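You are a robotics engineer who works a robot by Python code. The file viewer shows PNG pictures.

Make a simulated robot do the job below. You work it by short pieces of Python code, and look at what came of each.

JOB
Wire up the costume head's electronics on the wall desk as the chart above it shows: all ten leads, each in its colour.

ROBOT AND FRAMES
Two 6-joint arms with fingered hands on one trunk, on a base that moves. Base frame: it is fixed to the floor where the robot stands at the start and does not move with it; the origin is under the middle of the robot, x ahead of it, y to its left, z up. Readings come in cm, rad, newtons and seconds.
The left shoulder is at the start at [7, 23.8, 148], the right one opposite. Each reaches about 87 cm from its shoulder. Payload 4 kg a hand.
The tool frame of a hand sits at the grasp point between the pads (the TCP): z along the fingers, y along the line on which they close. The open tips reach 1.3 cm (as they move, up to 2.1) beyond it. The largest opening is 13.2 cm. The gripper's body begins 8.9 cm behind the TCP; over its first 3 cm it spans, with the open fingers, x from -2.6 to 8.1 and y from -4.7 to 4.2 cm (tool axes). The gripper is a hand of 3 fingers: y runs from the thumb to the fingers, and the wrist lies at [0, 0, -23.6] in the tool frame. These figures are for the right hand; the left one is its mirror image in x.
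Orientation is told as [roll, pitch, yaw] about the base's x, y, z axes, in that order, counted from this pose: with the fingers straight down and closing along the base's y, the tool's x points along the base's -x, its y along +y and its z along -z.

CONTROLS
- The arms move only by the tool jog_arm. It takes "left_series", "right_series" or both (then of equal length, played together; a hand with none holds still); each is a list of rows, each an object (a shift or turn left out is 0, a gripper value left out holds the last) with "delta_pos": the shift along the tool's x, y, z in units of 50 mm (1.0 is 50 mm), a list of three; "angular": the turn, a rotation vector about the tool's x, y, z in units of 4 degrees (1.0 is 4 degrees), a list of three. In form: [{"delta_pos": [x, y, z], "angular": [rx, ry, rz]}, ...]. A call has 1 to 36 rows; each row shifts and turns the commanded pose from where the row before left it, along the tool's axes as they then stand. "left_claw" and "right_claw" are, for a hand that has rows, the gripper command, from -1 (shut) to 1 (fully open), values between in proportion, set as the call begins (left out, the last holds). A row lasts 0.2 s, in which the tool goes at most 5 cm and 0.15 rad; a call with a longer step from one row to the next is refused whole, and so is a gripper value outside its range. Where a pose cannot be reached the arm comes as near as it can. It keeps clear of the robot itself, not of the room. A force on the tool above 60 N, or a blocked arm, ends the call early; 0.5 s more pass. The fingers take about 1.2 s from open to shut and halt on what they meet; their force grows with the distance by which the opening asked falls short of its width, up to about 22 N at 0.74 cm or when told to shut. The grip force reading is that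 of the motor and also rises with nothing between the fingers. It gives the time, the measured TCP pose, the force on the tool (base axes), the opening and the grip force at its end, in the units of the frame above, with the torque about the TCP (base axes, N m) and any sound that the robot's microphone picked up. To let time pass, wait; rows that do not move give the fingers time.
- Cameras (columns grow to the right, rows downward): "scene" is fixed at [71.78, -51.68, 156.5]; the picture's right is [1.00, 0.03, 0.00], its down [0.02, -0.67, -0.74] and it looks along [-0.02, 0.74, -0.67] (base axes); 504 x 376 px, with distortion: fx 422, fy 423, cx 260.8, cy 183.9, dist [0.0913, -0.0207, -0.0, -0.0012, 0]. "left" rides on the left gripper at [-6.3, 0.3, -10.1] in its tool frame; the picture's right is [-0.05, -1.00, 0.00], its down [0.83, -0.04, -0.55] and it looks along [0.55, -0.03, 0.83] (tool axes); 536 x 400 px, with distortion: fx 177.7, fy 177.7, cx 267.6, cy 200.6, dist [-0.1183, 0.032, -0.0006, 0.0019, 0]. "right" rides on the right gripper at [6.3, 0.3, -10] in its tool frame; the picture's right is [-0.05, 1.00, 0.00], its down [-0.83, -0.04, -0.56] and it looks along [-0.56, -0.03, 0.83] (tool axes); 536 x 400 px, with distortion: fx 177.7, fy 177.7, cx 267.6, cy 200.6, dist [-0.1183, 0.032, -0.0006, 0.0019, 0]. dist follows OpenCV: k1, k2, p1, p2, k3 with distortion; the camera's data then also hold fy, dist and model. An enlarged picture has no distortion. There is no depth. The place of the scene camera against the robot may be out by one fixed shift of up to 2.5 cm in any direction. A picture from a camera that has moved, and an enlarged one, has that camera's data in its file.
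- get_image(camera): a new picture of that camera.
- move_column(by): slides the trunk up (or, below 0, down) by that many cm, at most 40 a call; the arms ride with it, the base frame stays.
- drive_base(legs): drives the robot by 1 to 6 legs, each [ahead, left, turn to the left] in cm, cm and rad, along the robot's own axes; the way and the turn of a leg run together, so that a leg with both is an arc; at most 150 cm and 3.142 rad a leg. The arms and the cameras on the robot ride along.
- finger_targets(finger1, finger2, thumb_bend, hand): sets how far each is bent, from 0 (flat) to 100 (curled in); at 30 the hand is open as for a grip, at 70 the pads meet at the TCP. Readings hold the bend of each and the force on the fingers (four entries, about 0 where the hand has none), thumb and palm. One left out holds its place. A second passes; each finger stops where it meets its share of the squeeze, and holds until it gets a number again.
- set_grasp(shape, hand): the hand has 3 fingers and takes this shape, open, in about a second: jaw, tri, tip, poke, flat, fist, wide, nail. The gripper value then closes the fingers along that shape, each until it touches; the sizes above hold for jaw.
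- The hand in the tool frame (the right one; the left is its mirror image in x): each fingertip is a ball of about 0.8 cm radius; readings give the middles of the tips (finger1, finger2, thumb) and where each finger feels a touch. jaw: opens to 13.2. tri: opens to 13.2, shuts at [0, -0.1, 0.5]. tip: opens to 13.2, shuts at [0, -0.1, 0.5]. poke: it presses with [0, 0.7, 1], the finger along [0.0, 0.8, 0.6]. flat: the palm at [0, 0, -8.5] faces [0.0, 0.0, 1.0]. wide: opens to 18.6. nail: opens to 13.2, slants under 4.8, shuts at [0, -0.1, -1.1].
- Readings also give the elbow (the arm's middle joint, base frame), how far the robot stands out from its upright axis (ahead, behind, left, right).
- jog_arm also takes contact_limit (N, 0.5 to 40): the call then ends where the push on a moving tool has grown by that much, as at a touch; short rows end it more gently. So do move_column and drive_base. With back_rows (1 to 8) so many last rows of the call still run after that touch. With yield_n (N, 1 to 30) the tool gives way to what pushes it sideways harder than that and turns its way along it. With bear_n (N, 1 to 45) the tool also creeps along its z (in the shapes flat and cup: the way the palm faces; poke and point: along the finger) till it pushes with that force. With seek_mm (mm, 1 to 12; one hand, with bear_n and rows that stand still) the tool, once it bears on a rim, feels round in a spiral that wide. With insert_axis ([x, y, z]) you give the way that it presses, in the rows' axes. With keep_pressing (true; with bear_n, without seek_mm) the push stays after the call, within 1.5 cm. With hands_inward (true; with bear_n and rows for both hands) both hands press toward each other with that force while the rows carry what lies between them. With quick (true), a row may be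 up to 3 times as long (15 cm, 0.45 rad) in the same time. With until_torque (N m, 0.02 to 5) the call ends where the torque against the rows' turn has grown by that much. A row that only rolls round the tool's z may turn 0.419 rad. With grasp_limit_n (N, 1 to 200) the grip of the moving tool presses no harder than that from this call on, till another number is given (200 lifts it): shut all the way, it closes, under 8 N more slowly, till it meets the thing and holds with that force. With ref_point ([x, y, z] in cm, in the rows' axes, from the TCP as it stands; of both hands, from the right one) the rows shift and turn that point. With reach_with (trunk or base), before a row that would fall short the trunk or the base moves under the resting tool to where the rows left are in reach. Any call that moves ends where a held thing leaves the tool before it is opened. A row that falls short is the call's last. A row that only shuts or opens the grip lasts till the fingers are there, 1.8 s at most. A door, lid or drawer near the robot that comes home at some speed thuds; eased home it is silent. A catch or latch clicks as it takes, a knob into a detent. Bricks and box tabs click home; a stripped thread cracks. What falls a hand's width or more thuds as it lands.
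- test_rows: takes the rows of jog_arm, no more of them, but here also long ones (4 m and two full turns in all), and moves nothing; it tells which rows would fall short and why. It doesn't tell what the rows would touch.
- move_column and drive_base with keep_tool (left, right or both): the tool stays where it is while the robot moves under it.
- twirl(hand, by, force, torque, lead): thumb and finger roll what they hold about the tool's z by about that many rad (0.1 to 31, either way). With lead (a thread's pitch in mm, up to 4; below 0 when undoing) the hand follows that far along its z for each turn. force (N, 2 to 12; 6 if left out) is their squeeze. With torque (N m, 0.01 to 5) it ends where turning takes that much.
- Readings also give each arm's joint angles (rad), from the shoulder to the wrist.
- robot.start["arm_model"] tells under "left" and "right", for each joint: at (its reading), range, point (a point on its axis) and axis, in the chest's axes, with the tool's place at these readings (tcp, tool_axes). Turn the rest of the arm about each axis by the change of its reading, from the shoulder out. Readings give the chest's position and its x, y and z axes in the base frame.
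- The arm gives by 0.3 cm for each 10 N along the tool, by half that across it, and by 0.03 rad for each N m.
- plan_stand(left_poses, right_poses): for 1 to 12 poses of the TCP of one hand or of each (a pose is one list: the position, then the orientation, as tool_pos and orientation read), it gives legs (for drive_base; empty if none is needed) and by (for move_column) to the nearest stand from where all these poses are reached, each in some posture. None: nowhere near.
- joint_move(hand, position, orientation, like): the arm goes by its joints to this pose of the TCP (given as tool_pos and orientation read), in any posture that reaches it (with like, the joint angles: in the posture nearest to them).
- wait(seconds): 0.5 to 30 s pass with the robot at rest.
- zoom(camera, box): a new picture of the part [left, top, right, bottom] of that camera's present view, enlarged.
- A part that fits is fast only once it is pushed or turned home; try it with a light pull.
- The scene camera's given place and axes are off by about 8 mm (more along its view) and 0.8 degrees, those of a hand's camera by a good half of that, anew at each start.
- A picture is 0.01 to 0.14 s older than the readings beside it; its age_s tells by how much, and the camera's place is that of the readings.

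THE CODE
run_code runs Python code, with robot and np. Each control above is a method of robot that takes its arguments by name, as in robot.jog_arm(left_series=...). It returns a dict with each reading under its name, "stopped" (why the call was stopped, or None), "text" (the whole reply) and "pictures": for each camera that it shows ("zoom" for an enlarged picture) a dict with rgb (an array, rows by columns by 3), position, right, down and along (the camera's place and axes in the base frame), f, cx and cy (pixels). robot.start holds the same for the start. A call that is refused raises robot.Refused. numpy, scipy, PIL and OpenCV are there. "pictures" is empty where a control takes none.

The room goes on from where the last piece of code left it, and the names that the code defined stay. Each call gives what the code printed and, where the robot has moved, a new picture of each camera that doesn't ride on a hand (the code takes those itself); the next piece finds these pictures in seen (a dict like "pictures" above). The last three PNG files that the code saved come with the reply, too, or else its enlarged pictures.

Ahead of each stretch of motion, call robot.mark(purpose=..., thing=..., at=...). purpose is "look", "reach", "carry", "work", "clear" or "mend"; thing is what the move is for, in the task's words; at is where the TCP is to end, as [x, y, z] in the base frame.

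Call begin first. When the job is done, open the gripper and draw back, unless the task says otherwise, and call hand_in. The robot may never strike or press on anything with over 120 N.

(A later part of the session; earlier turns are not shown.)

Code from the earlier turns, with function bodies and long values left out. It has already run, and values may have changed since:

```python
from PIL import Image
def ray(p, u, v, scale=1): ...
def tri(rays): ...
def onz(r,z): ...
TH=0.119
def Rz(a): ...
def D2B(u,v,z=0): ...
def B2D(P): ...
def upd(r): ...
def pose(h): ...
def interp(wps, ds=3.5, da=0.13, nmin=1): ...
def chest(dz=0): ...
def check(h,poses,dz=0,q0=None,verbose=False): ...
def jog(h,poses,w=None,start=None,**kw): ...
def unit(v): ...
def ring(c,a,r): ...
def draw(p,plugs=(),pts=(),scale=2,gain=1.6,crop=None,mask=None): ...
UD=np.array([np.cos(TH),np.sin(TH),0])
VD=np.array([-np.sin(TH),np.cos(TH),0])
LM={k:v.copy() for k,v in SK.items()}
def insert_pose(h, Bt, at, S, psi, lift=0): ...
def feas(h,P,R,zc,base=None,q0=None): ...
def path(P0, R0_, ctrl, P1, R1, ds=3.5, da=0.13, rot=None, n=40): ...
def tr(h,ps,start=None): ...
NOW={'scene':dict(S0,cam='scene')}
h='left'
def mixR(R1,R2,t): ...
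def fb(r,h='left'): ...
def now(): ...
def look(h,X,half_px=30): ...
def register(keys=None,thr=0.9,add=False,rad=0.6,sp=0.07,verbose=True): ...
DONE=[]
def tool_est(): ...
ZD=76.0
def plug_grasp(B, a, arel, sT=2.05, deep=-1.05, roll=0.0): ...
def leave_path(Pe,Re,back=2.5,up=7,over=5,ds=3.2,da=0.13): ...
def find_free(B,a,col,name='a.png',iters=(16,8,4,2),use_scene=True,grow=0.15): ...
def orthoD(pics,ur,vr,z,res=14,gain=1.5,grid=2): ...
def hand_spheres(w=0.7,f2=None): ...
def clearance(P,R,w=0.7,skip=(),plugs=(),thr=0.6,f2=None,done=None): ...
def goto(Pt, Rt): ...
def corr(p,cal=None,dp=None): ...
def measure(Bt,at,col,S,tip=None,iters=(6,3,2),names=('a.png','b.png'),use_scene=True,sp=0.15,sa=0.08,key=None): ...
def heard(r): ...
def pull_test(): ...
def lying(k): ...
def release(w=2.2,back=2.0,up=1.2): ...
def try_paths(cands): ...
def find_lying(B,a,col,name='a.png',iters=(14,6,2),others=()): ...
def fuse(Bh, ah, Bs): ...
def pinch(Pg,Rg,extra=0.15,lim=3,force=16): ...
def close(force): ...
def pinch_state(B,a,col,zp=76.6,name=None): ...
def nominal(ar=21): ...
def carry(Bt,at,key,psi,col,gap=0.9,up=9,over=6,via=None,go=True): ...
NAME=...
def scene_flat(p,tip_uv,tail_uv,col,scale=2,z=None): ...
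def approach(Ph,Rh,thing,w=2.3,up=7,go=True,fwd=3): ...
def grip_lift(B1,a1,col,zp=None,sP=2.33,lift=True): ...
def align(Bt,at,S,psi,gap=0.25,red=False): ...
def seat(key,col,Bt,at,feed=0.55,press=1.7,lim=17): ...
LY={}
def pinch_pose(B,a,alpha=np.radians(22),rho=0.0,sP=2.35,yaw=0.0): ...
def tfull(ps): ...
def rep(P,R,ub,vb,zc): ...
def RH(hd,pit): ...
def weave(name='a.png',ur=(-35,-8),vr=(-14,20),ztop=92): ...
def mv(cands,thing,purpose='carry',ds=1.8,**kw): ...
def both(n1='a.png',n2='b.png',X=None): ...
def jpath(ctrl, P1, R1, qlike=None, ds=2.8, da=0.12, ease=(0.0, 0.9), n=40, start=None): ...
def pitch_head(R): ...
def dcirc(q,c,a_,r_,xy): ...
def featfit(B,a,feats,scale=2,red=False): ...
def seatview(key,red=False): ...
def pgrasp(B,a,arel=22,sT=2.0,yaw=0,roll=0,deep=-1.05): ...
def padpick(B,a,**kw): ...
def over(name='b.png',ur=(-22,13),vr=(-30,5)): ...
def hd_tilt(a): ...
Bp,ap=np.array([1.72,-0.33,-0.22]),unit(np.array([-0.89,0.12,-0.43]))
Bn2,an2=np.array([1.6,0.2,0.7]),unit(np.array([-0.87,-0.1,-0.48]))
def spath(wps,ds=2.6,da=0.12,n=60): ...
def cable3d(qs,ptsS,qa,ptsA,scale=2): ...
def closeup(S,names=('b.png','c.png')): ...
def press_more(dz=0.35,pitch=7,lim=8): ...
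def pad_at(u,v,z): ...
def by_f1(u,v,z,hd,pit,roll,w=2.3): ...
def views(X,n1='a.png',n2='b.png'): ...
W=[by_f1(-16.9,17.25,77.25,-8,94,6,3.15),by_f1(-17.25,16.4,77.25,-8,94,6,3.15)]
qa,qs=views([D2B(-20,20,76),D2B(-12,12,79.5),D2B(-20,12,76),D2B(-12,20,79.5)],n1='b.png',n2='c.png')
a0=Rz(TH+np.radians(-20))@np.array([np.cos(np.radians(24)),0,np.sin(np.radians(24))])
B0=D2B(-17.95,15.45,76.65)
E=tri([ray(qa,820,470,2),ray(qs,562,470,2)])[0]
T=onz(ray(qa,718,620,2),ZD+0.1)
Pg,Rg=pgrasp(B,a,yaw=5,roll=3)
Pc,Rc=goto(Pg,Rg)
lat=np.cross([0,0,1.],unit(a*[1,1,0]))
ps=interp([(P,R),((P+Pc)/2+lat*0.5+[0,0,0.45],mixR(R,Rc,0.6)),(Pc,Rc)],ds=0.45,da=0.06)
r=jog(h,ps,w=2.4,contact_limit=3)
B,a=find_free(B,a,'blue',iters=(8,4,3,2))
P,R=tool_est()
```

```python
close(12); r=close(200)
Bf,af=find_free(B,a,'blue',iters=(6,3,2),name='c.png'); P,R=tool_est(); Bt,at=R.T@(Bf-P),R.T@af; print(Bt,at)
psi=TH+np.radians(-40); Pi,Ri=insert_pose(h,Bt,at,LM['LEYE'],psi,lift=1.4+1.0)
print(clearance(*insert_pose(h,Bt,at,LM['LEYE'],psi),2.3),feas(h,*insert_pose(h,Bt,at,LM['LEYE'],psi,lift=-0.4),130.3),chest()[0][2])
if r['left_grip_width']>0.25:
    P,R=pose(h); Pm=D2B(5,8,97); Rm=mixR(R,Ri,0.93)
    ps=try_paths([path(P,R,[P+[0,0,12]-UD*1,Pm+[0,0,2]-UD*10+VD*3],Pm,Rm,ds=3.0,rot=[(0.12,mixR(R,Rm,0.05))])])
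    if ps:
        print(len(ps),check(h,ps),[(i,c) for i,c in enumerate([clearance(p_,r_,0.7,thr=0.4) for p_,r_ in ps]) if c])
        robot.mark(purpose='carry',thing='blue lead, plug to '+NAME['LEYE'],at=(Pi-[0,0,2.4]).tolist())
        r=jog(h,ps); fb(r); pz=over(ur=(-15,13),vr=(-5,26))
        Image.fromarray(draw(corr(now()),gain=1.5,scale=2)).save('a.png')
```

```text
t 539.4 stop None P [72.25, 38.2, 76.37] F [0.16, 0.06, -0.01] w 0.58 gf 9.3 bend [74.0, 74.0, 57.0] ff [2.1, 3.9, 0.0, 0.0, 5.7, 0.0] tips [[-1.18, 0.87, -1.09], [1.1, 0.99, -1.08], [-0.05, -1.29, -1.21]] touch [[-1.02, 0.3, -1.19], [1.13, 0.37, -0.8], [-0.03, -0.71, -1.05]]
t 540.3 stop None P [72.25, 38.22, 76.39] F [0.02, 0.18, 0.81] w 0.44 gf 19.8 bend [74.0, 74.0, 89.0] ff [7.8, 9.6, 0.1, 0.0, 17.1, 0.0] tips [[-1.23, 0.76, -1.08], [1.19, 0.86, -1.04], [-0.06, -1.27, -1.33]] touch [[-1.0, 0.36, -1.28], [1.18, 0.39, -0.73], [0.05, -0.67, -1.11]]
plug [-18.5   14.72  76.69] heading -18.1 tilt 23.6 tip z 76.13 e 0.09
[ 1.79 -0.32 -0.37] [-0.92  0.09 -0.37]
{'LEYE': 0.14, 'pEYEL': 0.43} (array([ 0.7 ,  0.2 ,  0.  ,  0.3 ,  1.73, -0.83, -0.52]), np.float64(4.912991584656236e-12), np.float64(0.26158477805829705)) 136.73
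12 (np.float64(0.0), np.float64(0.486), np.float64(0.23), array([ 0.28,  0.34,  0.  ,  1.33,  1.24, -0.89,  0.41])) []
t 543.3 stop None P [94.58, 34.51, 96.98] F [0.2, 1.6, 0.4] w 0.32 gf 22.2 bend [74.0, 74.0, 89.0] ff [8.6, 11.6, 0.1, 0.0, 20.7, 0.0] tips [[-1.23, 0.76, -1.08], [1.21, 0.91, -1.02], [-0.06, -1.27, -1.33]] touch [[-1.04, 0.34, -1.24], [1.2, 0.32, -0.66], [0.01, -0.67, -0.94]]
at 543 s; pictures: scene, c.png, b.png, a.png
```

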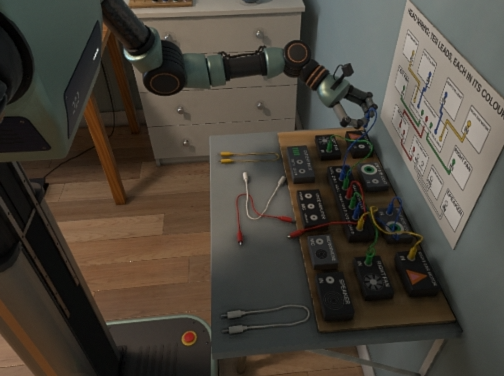

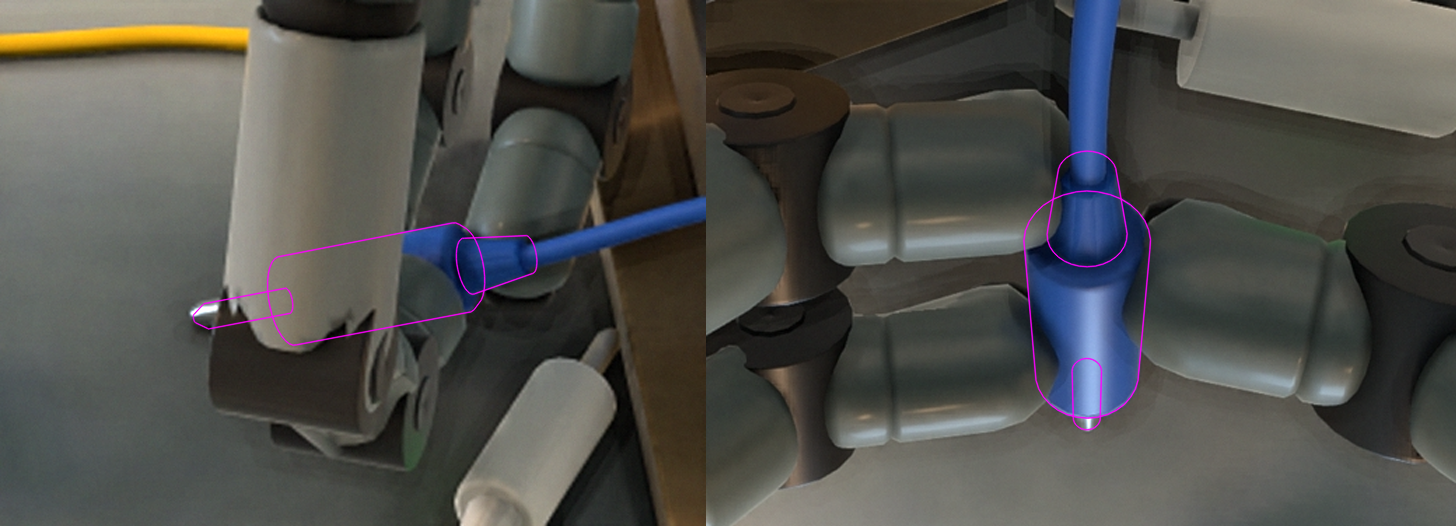

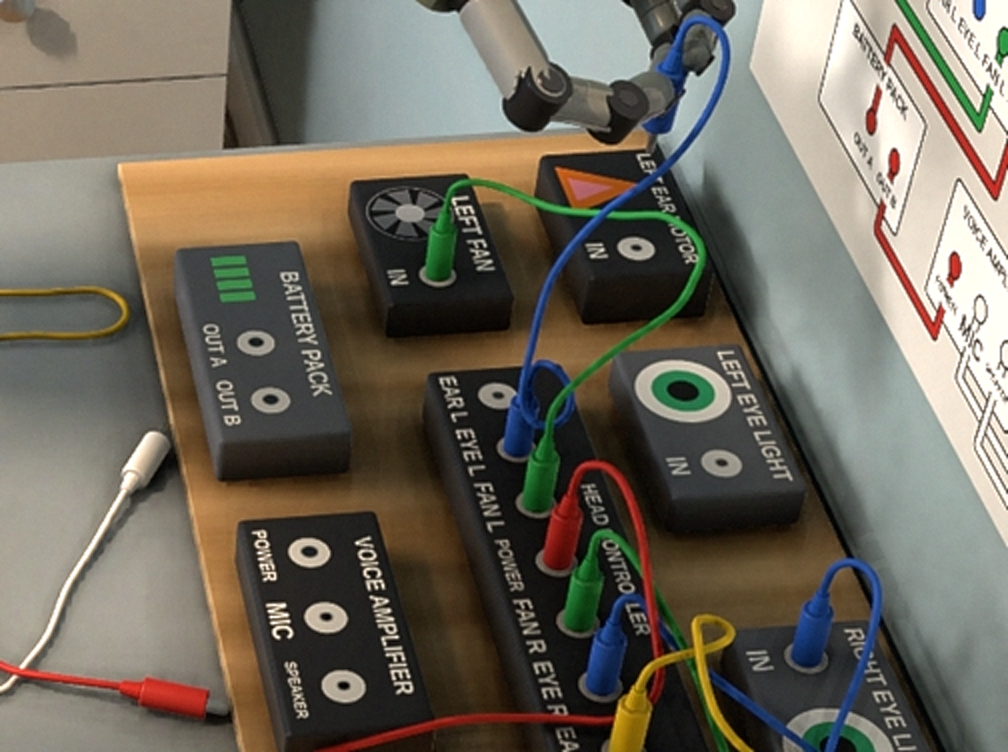

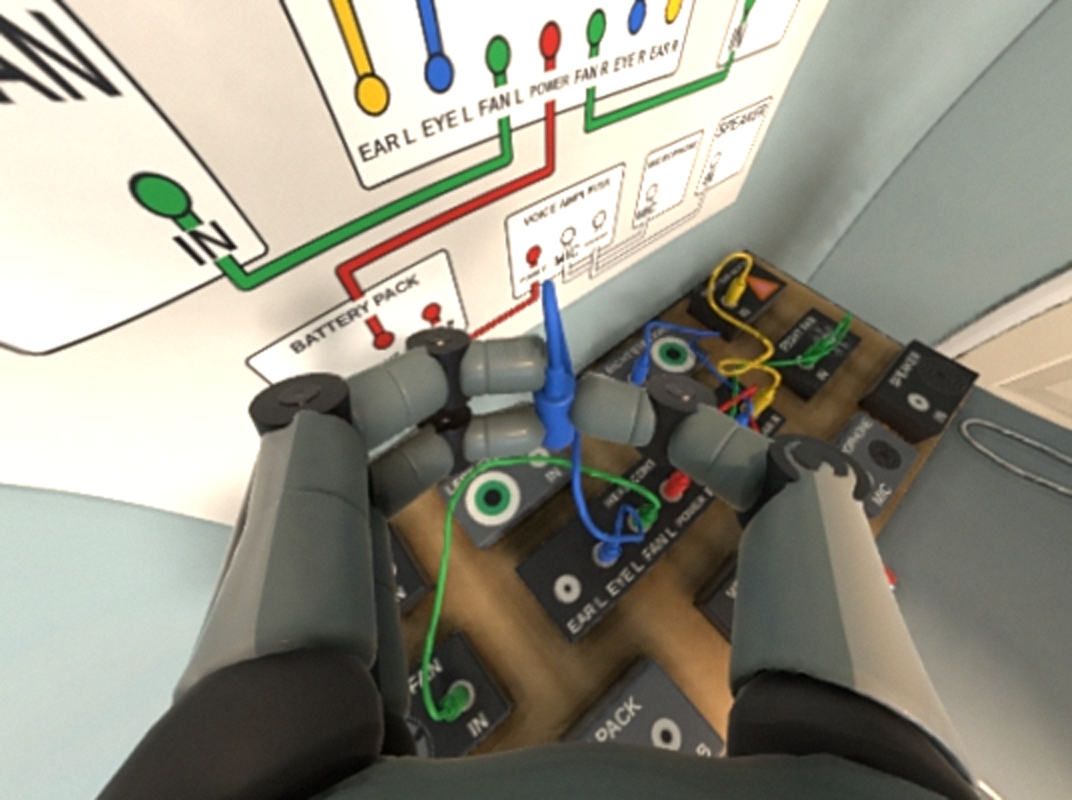

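```python
P,R=pose(h); P1=D2B(9,5.5,96.5); ps=path(P,R,[],P1,Ri,ds=2.0); t=tr(h,ps); print(t)
if 'short' not in t:
    r=jog(h,ps); r=upd(robot.move_column(by=-7)); fb(r)
    P,R=pose(h); ps=path(P,R,[Pi+[0,0,2.5]],Pi,Ri,ds=1.3); t=tr(h,ps); print(t,[clearance(p_,r_,0.7,thr=0.5) for p_,r_ in ps])
    if 'short' not in t:
        r=jog(h,ps); fb(r); print(r['left_joint angles'])
        register(add=True,sp=0.12); Bt,at=measure(Bt,at,'blue',LM['LEYE'],iters=(10,5,3,2),sp=0.25,sa=0.12)
        qa,qs=closeup(LM['LEYE'])
```

```text
every row is in reach
t 546.1 stop None P [98.82, 32.53, 89.58] F [0.1, 0.8, 0.4] w 0.32 gf 21.9 bend [75.0, 74.0, 89.0] ff [8.5, 11.7, 0.0, 0.1, 20.7, 0.1] tips [[-1.23, 0.76, -1.08], [1.21, 0.91, -1.02], [-0.06, -1.27, -1.33]] touch [[-0.96, 0.27, -1.33], [1.22, 0.44, -0.62], [0.11, -0.64, -1.0]]
every row is in reach [{}, {}, {}, {}, {}]
t 547.7 stop None P [99.46, 32.49, 83.38] F [0.0, 0.6, 0.0] w 0.32 gf 22.0 bend [75.0, 74.0, 89.0] ff [8.4, 11.6, 0.0, 0.1, 20.7, 0.0] tips [[-1.23, 0.76, -1.08], [1.21, 0.91, -1.02], [-0.06, -1.27, -1.33]] touch [[-0.91, 0.26, -1.29], [1.24, 0.43, -0.58], [0.11, -0.74, -0.92]]
[0.511, 0.216, 0.0, 0.757, 1.51, -0.81, -0.136]
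reg {} dp [0. 0. 0.]
socket seen, off [-0.1   0.07] 0.85
pin tip - socket (u,v,z) [ 0.15 -0.    1.07] axis [-0.   -0.06  1.  ] e 0.34 tool [ 1.84 -0.33 -0.2 ] [-0.94  0.04 -0.34]
at 548 s; pictures: scene, a.png, b.png, c.png
```

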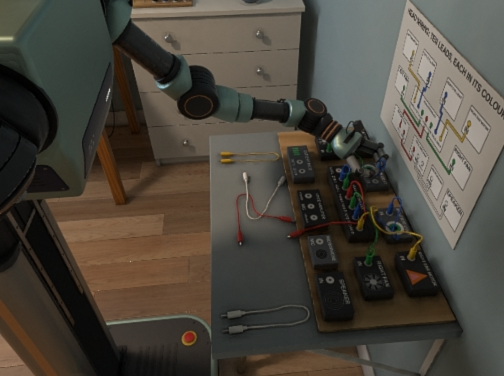

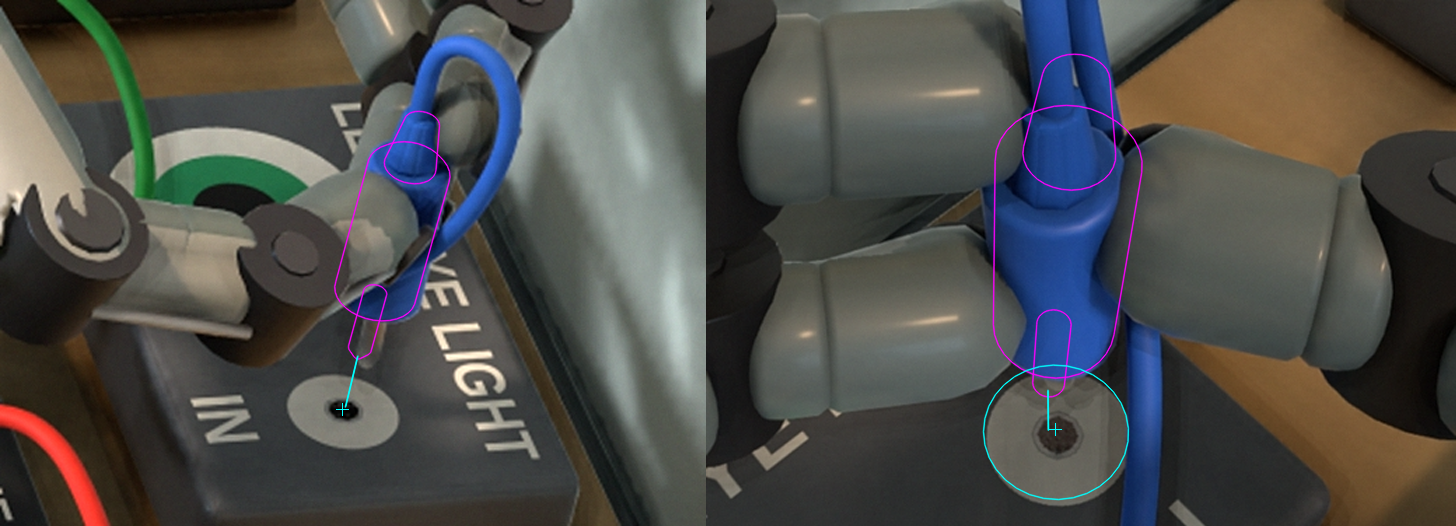

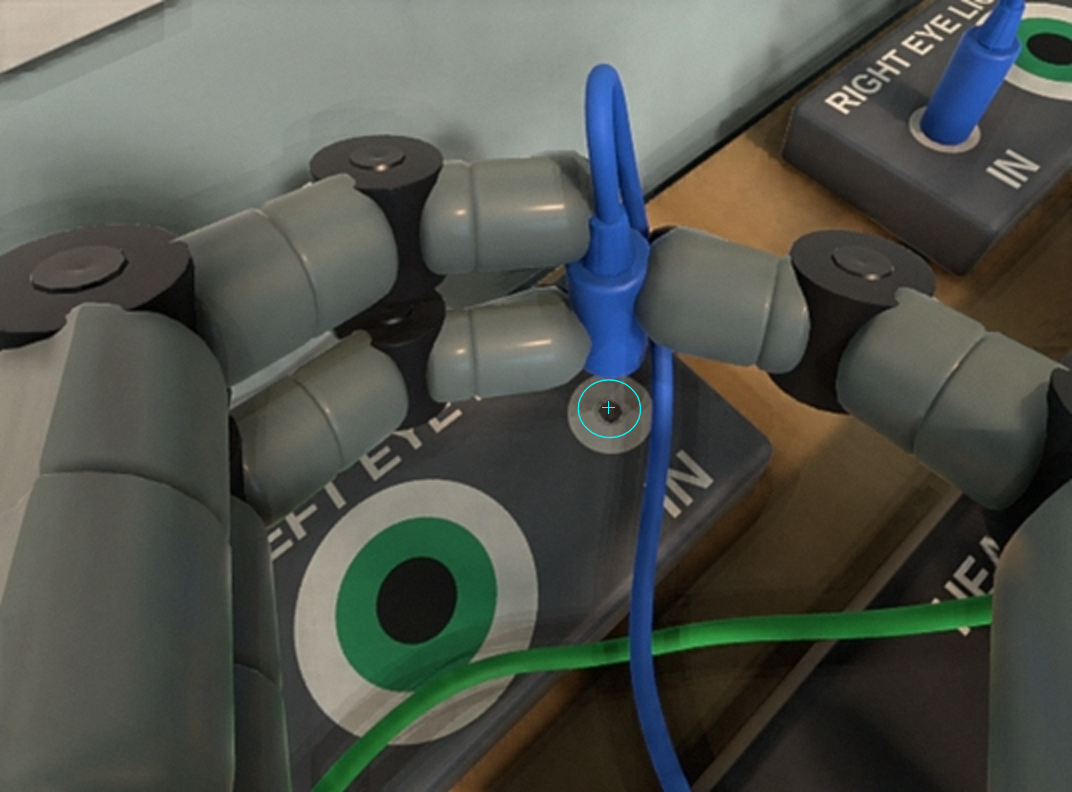

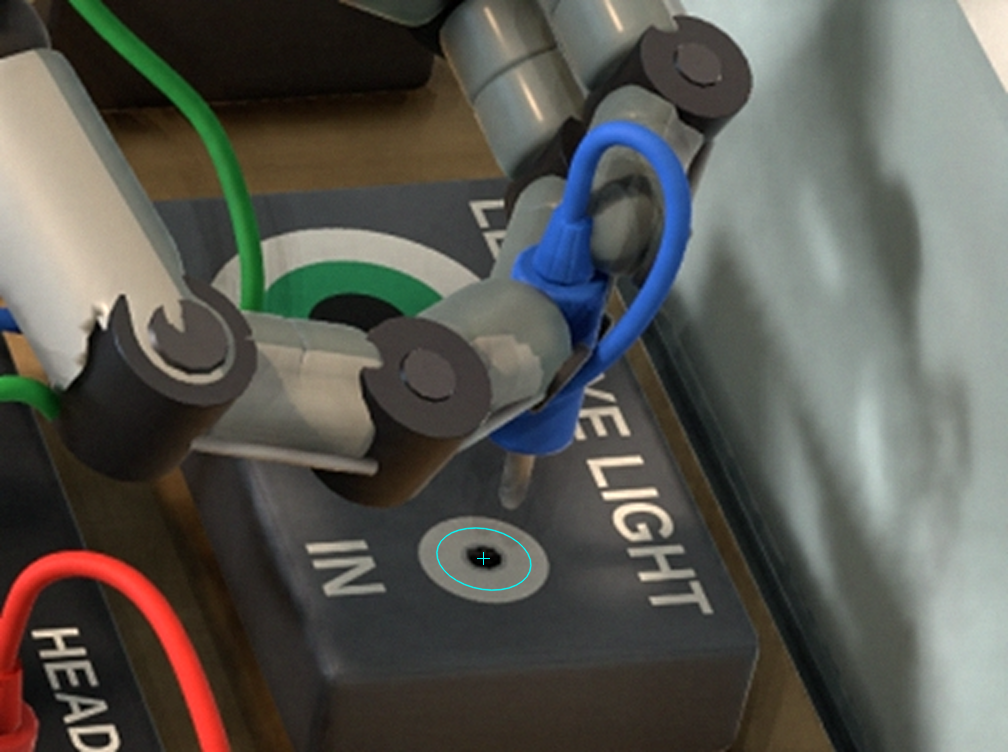

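```python
P,R=tool_est(); B,a=P+R@np.array([1.79,-0.32,-0.3]),R@unit(np.array([-0.92,0.09,-0.37]))
Fh={'top':[(591,222),(610,233),(629,222)],'base':[(590,269),(608,279),(628,270)],'body':[(569,265),(571,298),(590,372),(610,377),(632,372),(648,258)]}
Fs={'pin':[(511,507),(501,485),(505,460),(526,488),(532,460)],'top':[(562,217),(589,223)],'base':[(537,268),(565,284),(587,278)],'body':[(495,444),(530,454),(568,447),(577,425),(514,275),(526,252)]}
B2,a2=featfit(B,a,[(qa,Fh),(qs,Fs)]); S=LM['LEYE']*0.5+NOW['S']*0.5
print('tip-socket',Rz(-TH)@(B2-a2*1.4-S),'axis',Rz(-TH)@a2,'tool',R.T@(B2-P),R.T@a2)
Bt,at=R.T@(B2-P),R.T@a2; print(clearance(*insert_pose(h,Bt,at,S,psi),0.7))
r=align(Bt,at,S,psi,gap=0.28); fb(r)
def overlay(Bt,at,S,red=False):
    register(verbose=False); P,R=tool_est(); B,a=P+R@Bt,R@at; lp=0.95 if red else 1.4; T=B-a*lp; NOW['d']=Rz(-TH)@(T-S); print('predicted tip-socket',NOW['d'],'axis',Rz(-TH)@a)
    ps_=look('scene',[B-a*1.5,B+a*3.8,S-VD,S+VD*0.5],5); pa=look('left',[B-a*1.5,B+a*3.8,S-UD],10); qa,qs=corr(pa,dp=NOW['dp']),corr(ps_); drop=np.array([T,[T[0],T[1],S[2]]])
    ims=[draw(qs,[(B,a,red)],pts=[S,drop],gain=2.0,scale=1.4),draw(qa,[(B,a,red)],pts=[S,drop,ring(S,[0,0,1],0.86)],gain=1.5,scale=1.4)]
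    Image.fromarray(np.hstack([ims[0],ims[1][:ims[0].shape[0]]])).save('a.png'); return qa,qs
_=overlay(Bt,at,S)
```

```text
res [ 0.3  2.3  1.6 -1.   1.7 -0.  -2.6 -2.   0.2  0.6  2.2 -3.  -1.3 -0.6 -0.2 -0.2 -0.  -4.3  1.3 -4.5 -1.8  0.8 -1.6 -1.8  0.6  1.2 -3.4 -1.2  0.1 -0.1 -0.3
  0.1 -0.1]
tip-socket [ 0.19 -0.13  0.99] axis [-0.03  0.02  1.  ] tool [ 1.89 -0.34 -0.1 ] [-0.91  0.09 -0.4 ]
{'LEYE': 0.26}
t 548.8 stop None P [99.44, 32.57, 82.41] F [-0.1, -0.3, -0.1] w 0.32 gf 22.5 bend [75.0, 74.0, 89.0] ff [8.3, 11.7, 0.0, 0.0, 20.8, 0.0] tips [[-1.23, 0.76, -1.08], [1.21, 0.91, -1.02], [-0.06, -1.27, -1.33]] touch [[-1.04, 0.27, -1.37], [1.17, 0.32, -0.57], [0.09, -0.7, -1.01]]
predicted tip-socket [ 0.08 -0.01  0.07] axis [-0.  0.  1.]
at 549 s; pictures: scene, a.png
```

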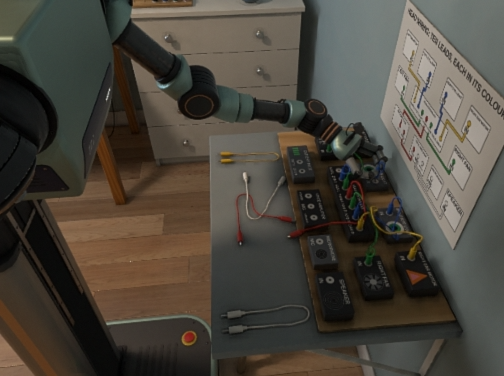

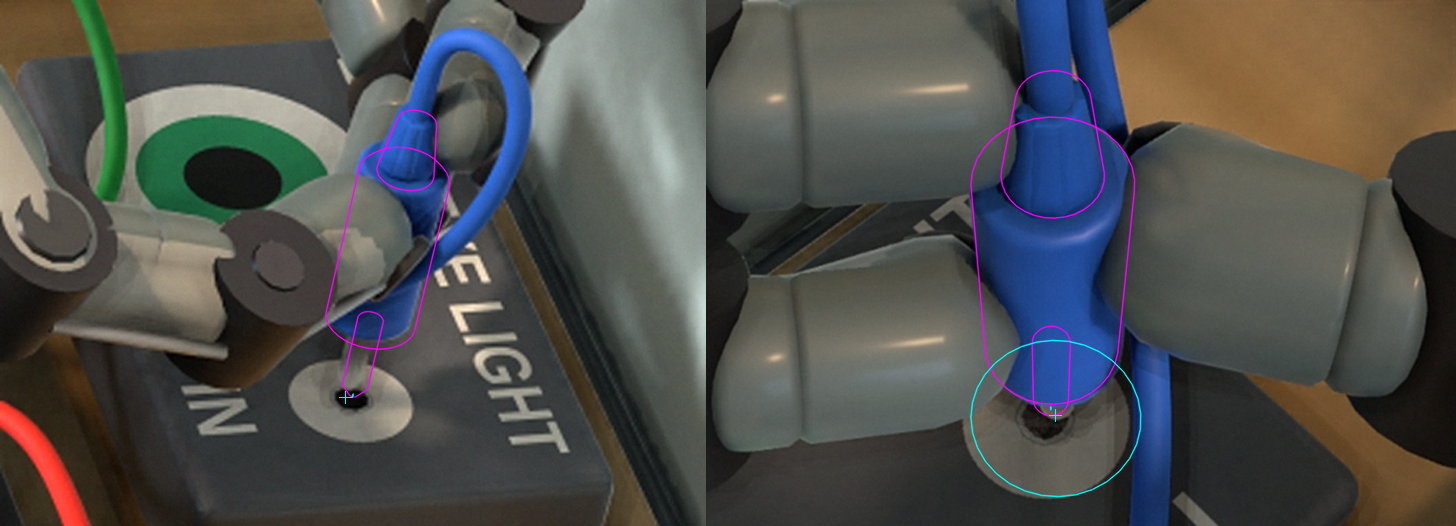

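```python
NOW['d']=np.array([-0.04,-0.06,0.2])
ok=seat('LEYE','blue',Bt,at); print(ok)
if ok: pull_test(); DONE.append('LEYE')
seatview('LEYE')
pz=look('scene',[D2B(-35,18,76),D2B(-35,28,76),D2B(-13,18,76),D2B(-13,28,76)],3); Image.fromarray(draw(corr(pz),gain=2.2,scale=2)).save('b.png')
Image.fromarray(draw(corr(now()),gain=1.5,scale=2)).save('c.png')
```

```text
feed: depth 0.30 [1.0, 1.7, 1.8] False []
t 552.8 stop None P [99.55, 32.45, 80.66] F [-0.6, 0.8, 11.9] w 0.38 gf 22.0 bend [75.0, 74.0, 89.0] ff [9.9, 13.5, 0.1, 0.1, 24.1, 0.0] tips [[-1.23, 0.76, -1.08], [1.21, 0.91, -1.02], [-0.06, -1.27, -1.33]] touch [[-1.02, 0.4, -1.34], [1.22, 0.31, -0.59], [0.08, -0.72, -0.96]]
  >> ['heard: snap']
depth 1.55
True
pull F -2.4 moved 0.04 []
at 554 s; pictures: scene, a.png, b.png, c.png
```

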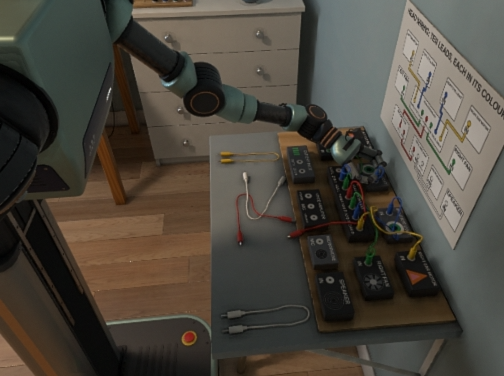

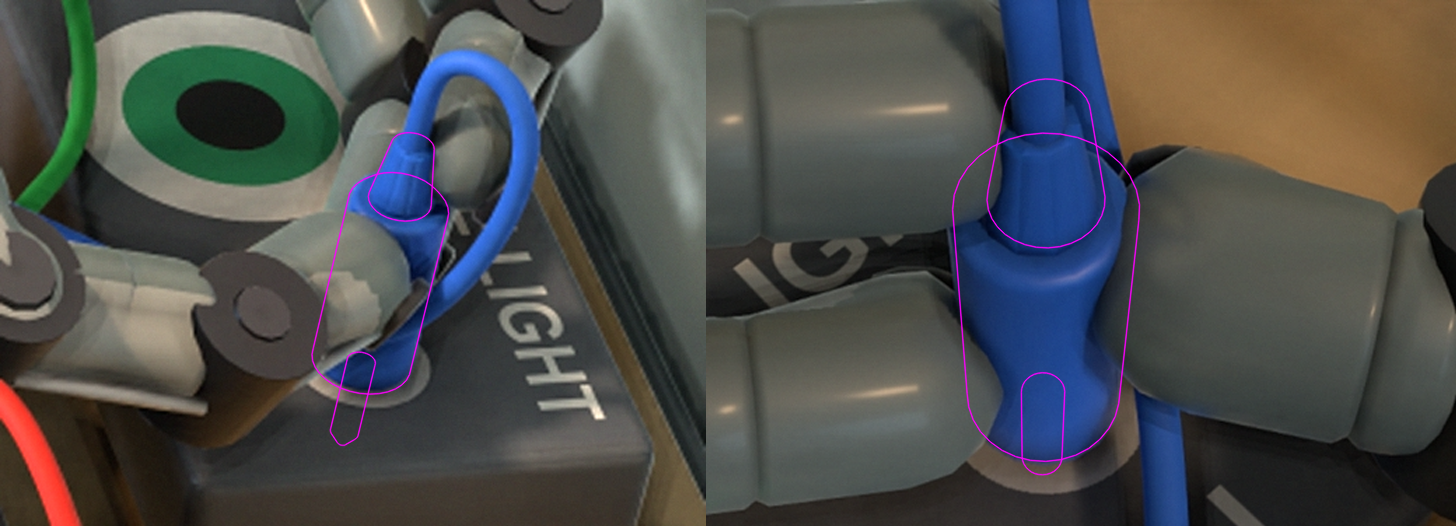

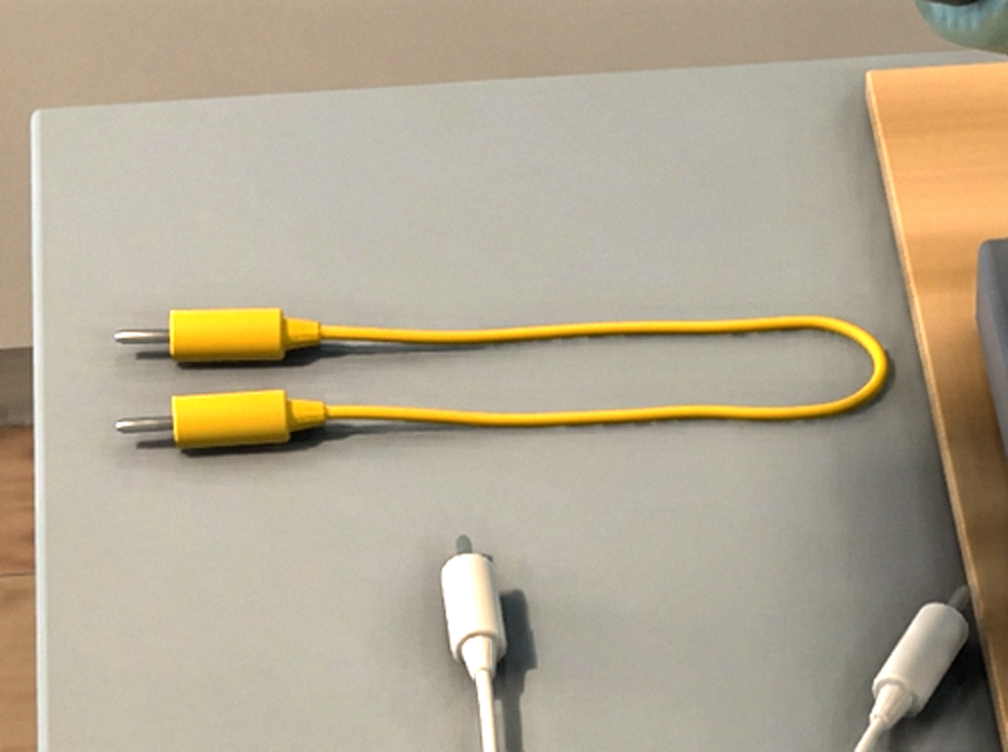

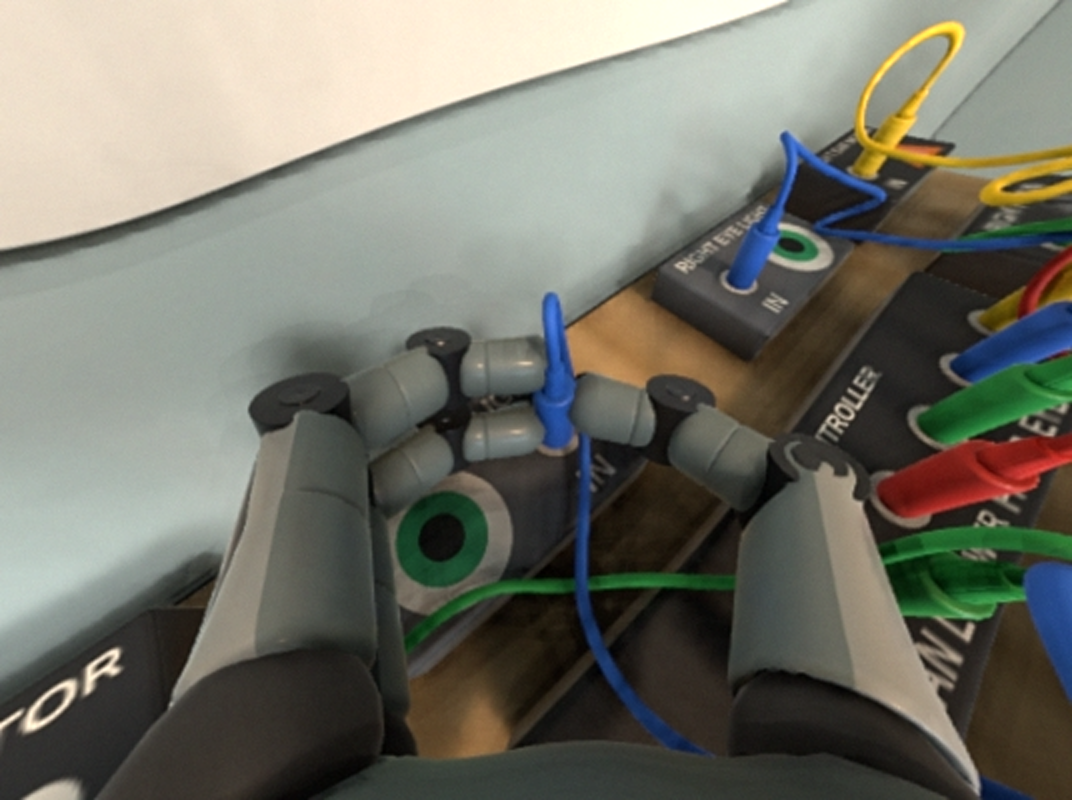

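```python
LY['yL1']=scene_flat(pz,(115,337),(321,330),'yellow'); LY['yL2']=scene_flat(pz,(117,426),(328,410),'yellow')
B,a=LY['yL2']; Bo,ao=LY['yL1']; zc=chest()[0][2]; print(zc)
Pg,Rg,_,_=pinch_pose(B,a,rho=np.radians(9),yaw=np.radians(-6),alpha=np.radians(20)); print(clearance(Pg-[0,0,0.3],Rg,2.3,plugs=[('o',(Bo,ao))]))
for z in (zc,zc+1.5,zc+3):
    print(z,[np.round(feas(h,Pg+[0,0,dz],Rg,z)[0][5],2) for dz in (0,2.8)],[(ps_,round(feas(h,*insert_pose(h,Bp,ap,LM['LEAR'],TH+np.radians(ps_),lift=-0.4),z)[1],2),round(feas(h,*insert_pose(h,Bp,ap,LM['LEAR'],TH+np.radians(ps_),lift=-0.4),z)[0][3],2)) for ps_ in (-18,-22)])
for ps_ in (-25,-35,-45,-52):
    for Bt_,at_ in ((Bp,ap),(Bn2,an2)): print(ps_,clearance(*insert_pose(h,Bt_,at_,LM['EARL'],TH+np.radians(ps_)),2.3,thr=1),end=' ')
    print(feas(h,*insert_pose(h,Bt_,at_,LM['EARL'],TH+np.radians(ps_)),zc+1.5)[0])
for ps_ in (-14,-18,-22): print(ps_,clearance(*insert_pose(h,Bp,ap,LM['LEAR'],TH+np.radians(ps_)),2.3,thr=1))
```

```text
scene [-32.06  24.84  76.6 ] heading -4.1 len 5.00 (5.02) e 0.11
scene [-32.09  21.56  76.6 ] heading -0.6 len 5.03 (5.02) e 0.11
129.6
{'desk': 0.12, 'po': -0.15}
129.6 [np.float64(-1.97), np.float64(-2.01)] [(-18, np.float64(0.0), np.float64(0.78)), (-22, np.float64(0.0), np.float64(0.69))]
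131.1 [np.float64(-1.92), np.float64(-2.0)] [(-18, np.float64(0.0), np.float64(0.67)), (-22, np.float64(0.0), np.float64(0.56))]
132.6 [np.float64(-1.88), np.float64(-1.96)] [(-18, np.float64(0.0), np.float64(0.52)), (-22, np.float64(0.0), np.float64(0.32))]
-25 {'ctl': 0.17, 'pEYEL': 0.55} -25 {'ctl': 0.17, 'pEYEL': 0.95} [ 0.06  0.29  0.    1.35  1.17 -0.58  0.65]
-35 {'ctl': 0.17, 'pEYEL': 0.96} -35 {'ctl': 0.17, 'pLFAN': 0.83} [ 0.13  0.34  0.    1.23  1.38 -0.74  0.4 ]
-45 {'ctl': 0.17} -45 {'ctl': 0.17, 'pLFAN': 0.83} [ 0.24  0.37  0.    1.07  1.48 -0.93  0.2 ]
-52 {'ctl': 0.17} -52 {'ctl': 0.17, 'pLFAN': 0.63} [ 0.33  0.38  0.    0.92  1.51 -1.06  0.07]
-14 {'LEAR': 0.23, 'pLFAN': 0.25}
-18 {'LEAR': 0.23, 'pLFAN': 0.37}
-22 {'LEAR': 0.23, 'pLFAN': 0.58}
at 554 s; pictures: none, as the robot has not moved
```

```python
release(w=2.3,back=2.2,up=1.5)
Pg,Rg,_,_=pinch_pose(B,a,rho=np.radians(9.5),yaw=np.radians(-7),alpha=np.radians(22)); print(clearance(Pg-[0,0,0.3],Rg,2.3,plugs=[('o',(Bo,ao))]))
robot.mark(purpose='reach',thing='yellow lead, right plug',at=Pg.tolist())
r=upd(robot.move_column(by=3.0)); fb(r); pz=over('c.png',ur=(-10,13),vr=(-3,26))
r=approach(Pg+[0,0,2.5],Rg,'yellow lead, right plug',up=9,fwd=6)
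if r is not None: (B1,a1),(Bo1,ao1)=find_lying(B,a,'yellow',others=[('yellow',(Bo,ao))],iters=(10,5,2))
pz=over('b.png',ur=(-10,13),vr=(-3,26))
```

```text
release None [2.1, -0.6, -1.7] [0.0, 0.1, 0.1, 0.0, 0.1, 0.1] []
{'desk': 0.11, 'po': -0.15}
t 558.0 stop None P [97.85, 33.78, 85.26] F [0.2, -0.6, 0.5] w 2.33 gf 0.0 bend [68.0, 68.0, 52.0] ff [0.1, 0.0, 0.0, 0.0, 0.0, 0.1] tips [[-1.21, 1.94, -1.11], [1.21, 1.89, -0.99], [-0.04, -2.17, -1.22]] touch None
rows 15 maxstep 0.32 clear []
t 561.5 stop None P [57.57, 44.14, 79.29] F [0.3, -0.1, -0.3] w 2.36 gf 0.0 bend [68.0, 68.0, 52.0] ff [0.1, 0.1, 0.1, 0.0, 0.1, 0.1] tips [[-1.21, 1.94, -1.11], [1.21, 1.89, -0.99], [-0.04, -2.17, -1.22]] touch None
yellow [-32.08  21.45  76.6 ] moved [ 0.01 -0.11] heading -0.2 e 0.12
yellow [-32.06  24.78  76.6 ] moved [-0.   -0.06] heading -4.1 e 0.09
at 562 s; pictures: scene, c.png, a.png, b.png
```

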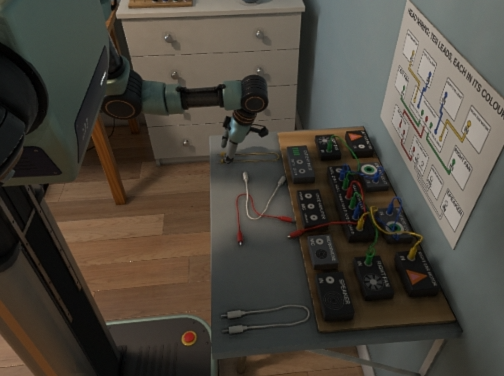

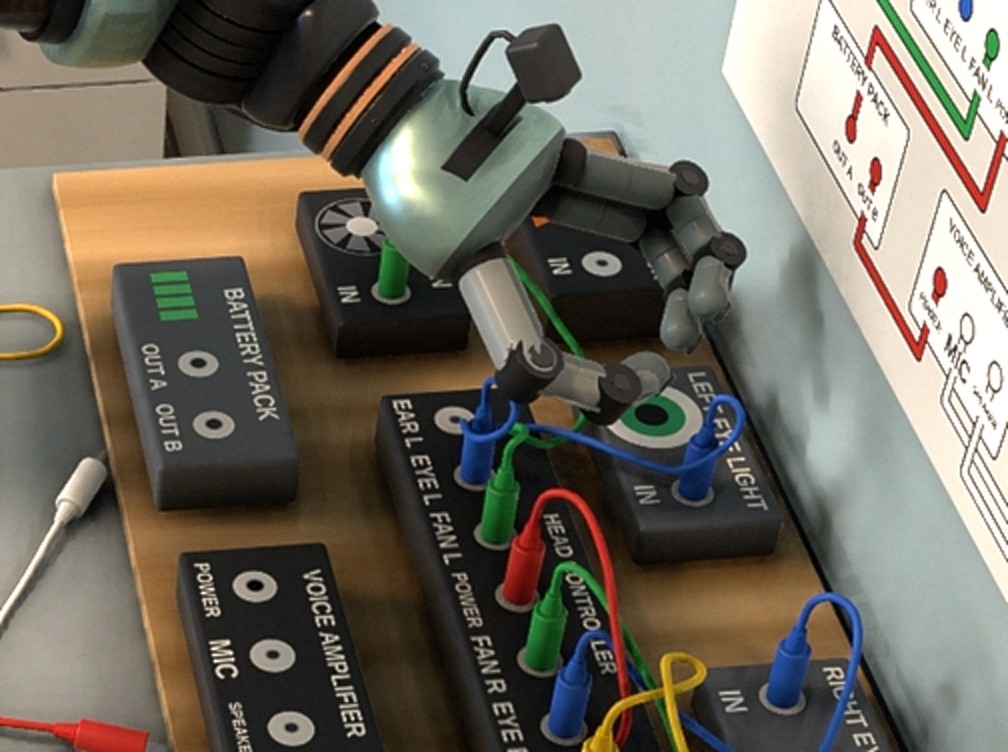

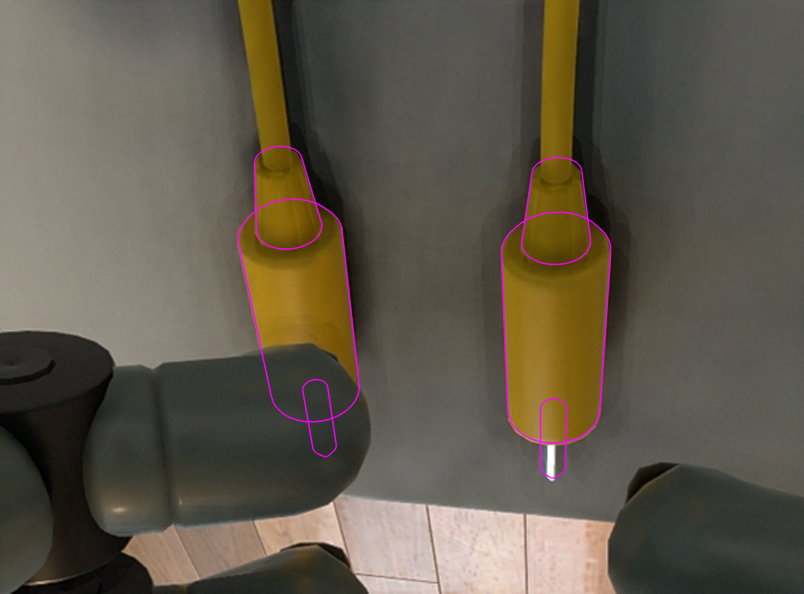

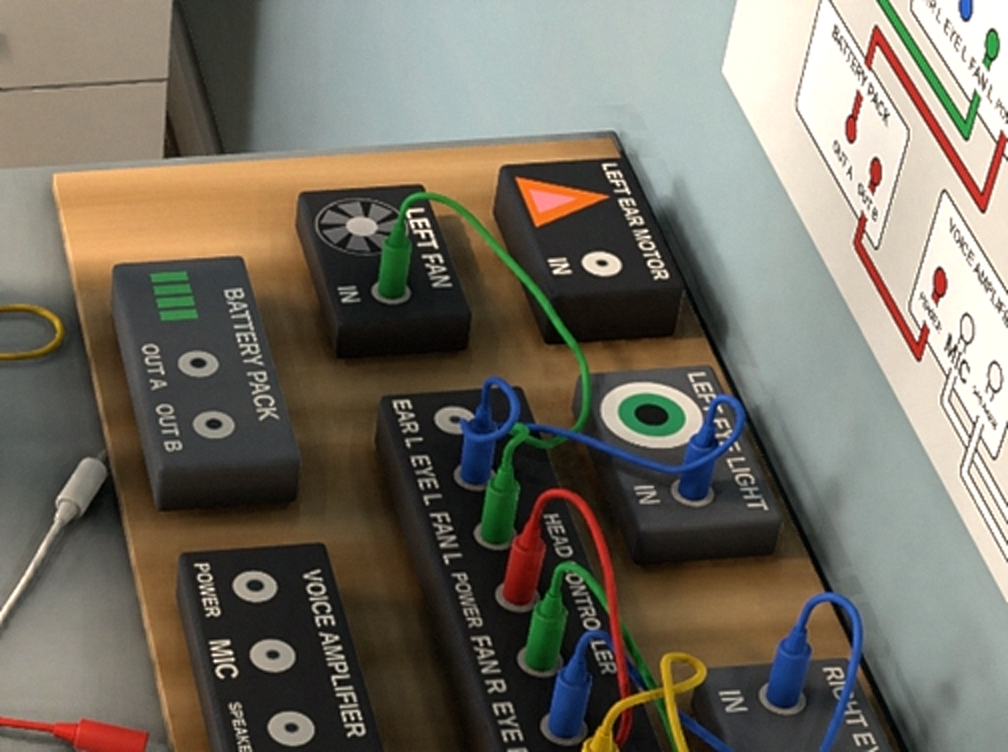

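```python
Bm=B1*0.6+B*0.4
Pg,Rg,_,_=pinch_pose(Bm,a1,rho=np.radians(10.5),yaw=np.radians(-8))
r=pinch(Pg,Rg,extra=0.5,lim=2.5)
B_,a_,s_,l_=pinch_state(Bm,a1,'yellow',name='b.png')
if abs(s_-2.35)<0.3 and abs(l_)<0.35:
    r=grip_lift(Bm,a1,'yellow')
    Bt,at=np.array([1.68,-0.22,0.27]),unit(np.array([-0.93,0.03,-0.37])); P,R=tool_est()
    pa=look('left',[P+R@(Bt-at*1.6),P+R@(Bt+at*4)],22); Image.fromarray(draw(corr(pa,dp=NOW['dp']),[(P+R@Bt,R@at,False)],gain=1.6,scale=1.5)).save('a.png')
```

```text
t 564.7 stop stopped in row 13 (left hand): the force on the tool changed by as much as was asked; the commanded pose now lies on the row's line, as far along as the tool got P [57.74, 43.68, 76.25] F [1.6, -1.0, 1.2] w 2.29 gf 0.1 bend [68.0, 68.0, 53.0] ff [0.0, 0.1, 0.0, 0.0, 1.9, 0.2] tips [[-1.21, 1.94, -1.11], [1.21, 1.89, -0.99], [0.05, -2.07, -1.17]] touch [None, None, [-0.46, -2.24, -0.45]]
  >> ["stopped in row 13 (left hand): the force on the tool changed by as much as was asked; the commanded pose now lies on the row's line, as far along as the tool got"]
pose err [-0.01 -0.18 -0.28]
yellow [-32.02  21.42  76.6 ] moved [ 0.07 -0.07] heading -0.3 e 0.20
pinch at s 2.25 lat -0.03 dz -0.28
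yellow [-32.02  21.42  76.6 ] moved [ 0.07 -0.07] heading -0.3 e 0.20
pinch at s 2.25 lat -0.03 dz -0.28
t 566.6 stop None P [58.0, 43.86, 76.3] F [0.19, -0.07, 0.89] w 0.37 gf 13.7 bend [74.0, 74.0, 58.0] ff [6.5, 7.3, 0.1, 0.0, 12.6, 0.1] tips [[-1.17, 0.92, -1.09], [1.16, 0.97, -0.95], [0.0, -1.25, -1.1]] touch [[-0.91, 0.41, -0.44], [0.69, 0.44, -0.32], [0.39, -0.68, -0.42]]
t 567.9 stop None P [57.95, 43.79, 78.74] F [-0.4, -0.5, 0.1] w 0.38 gf 14.0 bend [74.0, 73.0, 58.0] ff [5.0, 7.3, 0.0, 0.0, 12.3, 0.0] tips [[-1.16, 0.95, -1.03], [1.16, 0.97, -0.95], [0.0, -1.25, -1.1]] touch [[-0.75, 0.37, -0.49], [0.75, 0.46, -0.33], [0.45, -0.72, -0.4]]
at 568 s; pictures: scene, b.png, a.png
```

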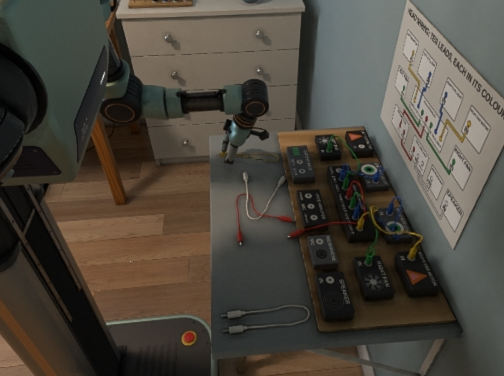

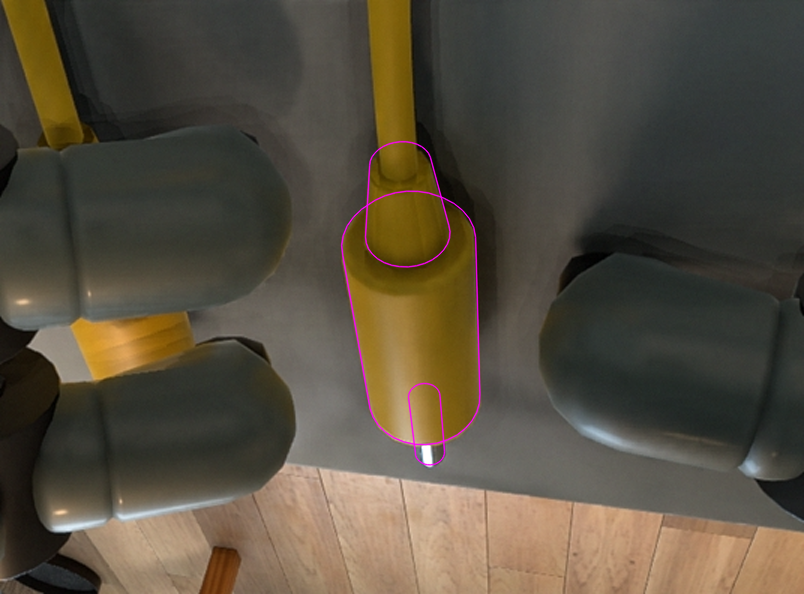

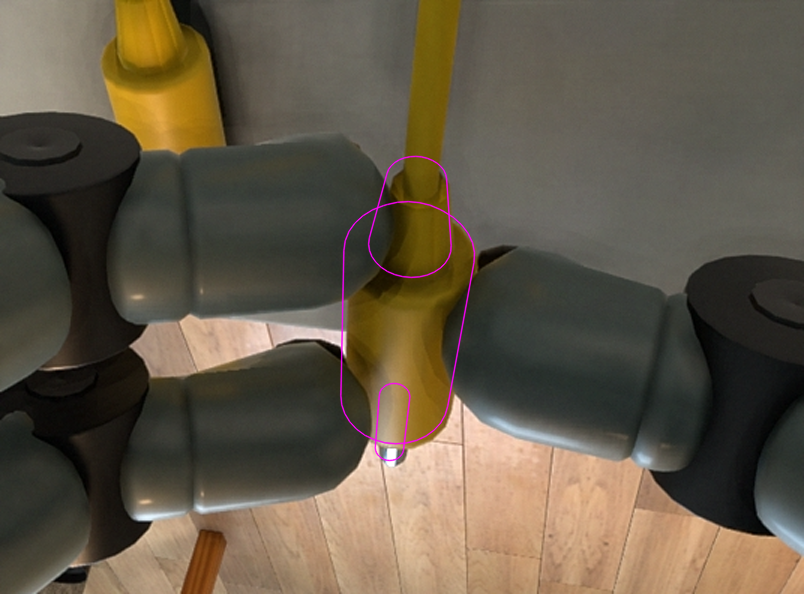

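```python
psi=TH+np.radians(-42)
r=carry(Bt,at,'EARL',psi,'yellow',up=10,over=7,gap=1.1,via=D2B(-18,12,88))
if r is not None:
    register(add=True,sp=0.12); Bt,at=measure(Bt,at,'yellow',LM['EARL'],iters=(12,6,3,2),sp=0.3,sa=0.15)
    qa,qs=closeup(LM['EARL'],('b.png','d.png')); pz=over('c.png',ur=(-26,13),vr=(0,30))
```

```text
rows 14 maxstep 0.29 q [ 0.22  0.36  0.    1.04  1.68 -0.87 -0.09] clear [] pin zmin over board 83.4
t 571.3 stop None P [89.53, 36.4, 83.88] F [0.0, 0.1, 0.1] w 0.32 gf 13.9 bend [74.0, 73.0, 58.0] ff [5.1, 7.8, 0.0, 0.0, 12.5, 0.0] tips [[-1.16, 0.95, -1.03], [1.16, 0.97, -0.95], [0.07, -1.3, -1.21]] touch [[-0.74, 0.35, -0.48], [0.68, 0.47, -0.29], [0.28, -0.75, -0.55]]
reg {'AMPM': [0.03, 0.07], 'AMPS': [0.03, 0.06], 'MIC': [0.02, 0.04]} dp [-0.02 -0.03  0.02]
pin tip - socket (u,v,z) [-0.21 -0.01  0.85] axis [ 0.   -0.01  1.  ] e 0.22 tool [ 1.8  -0.25  0.32] [-0.93  0.02 -0.37]
at 571 s; pictures: scene, b.png, d.png, c.png
```

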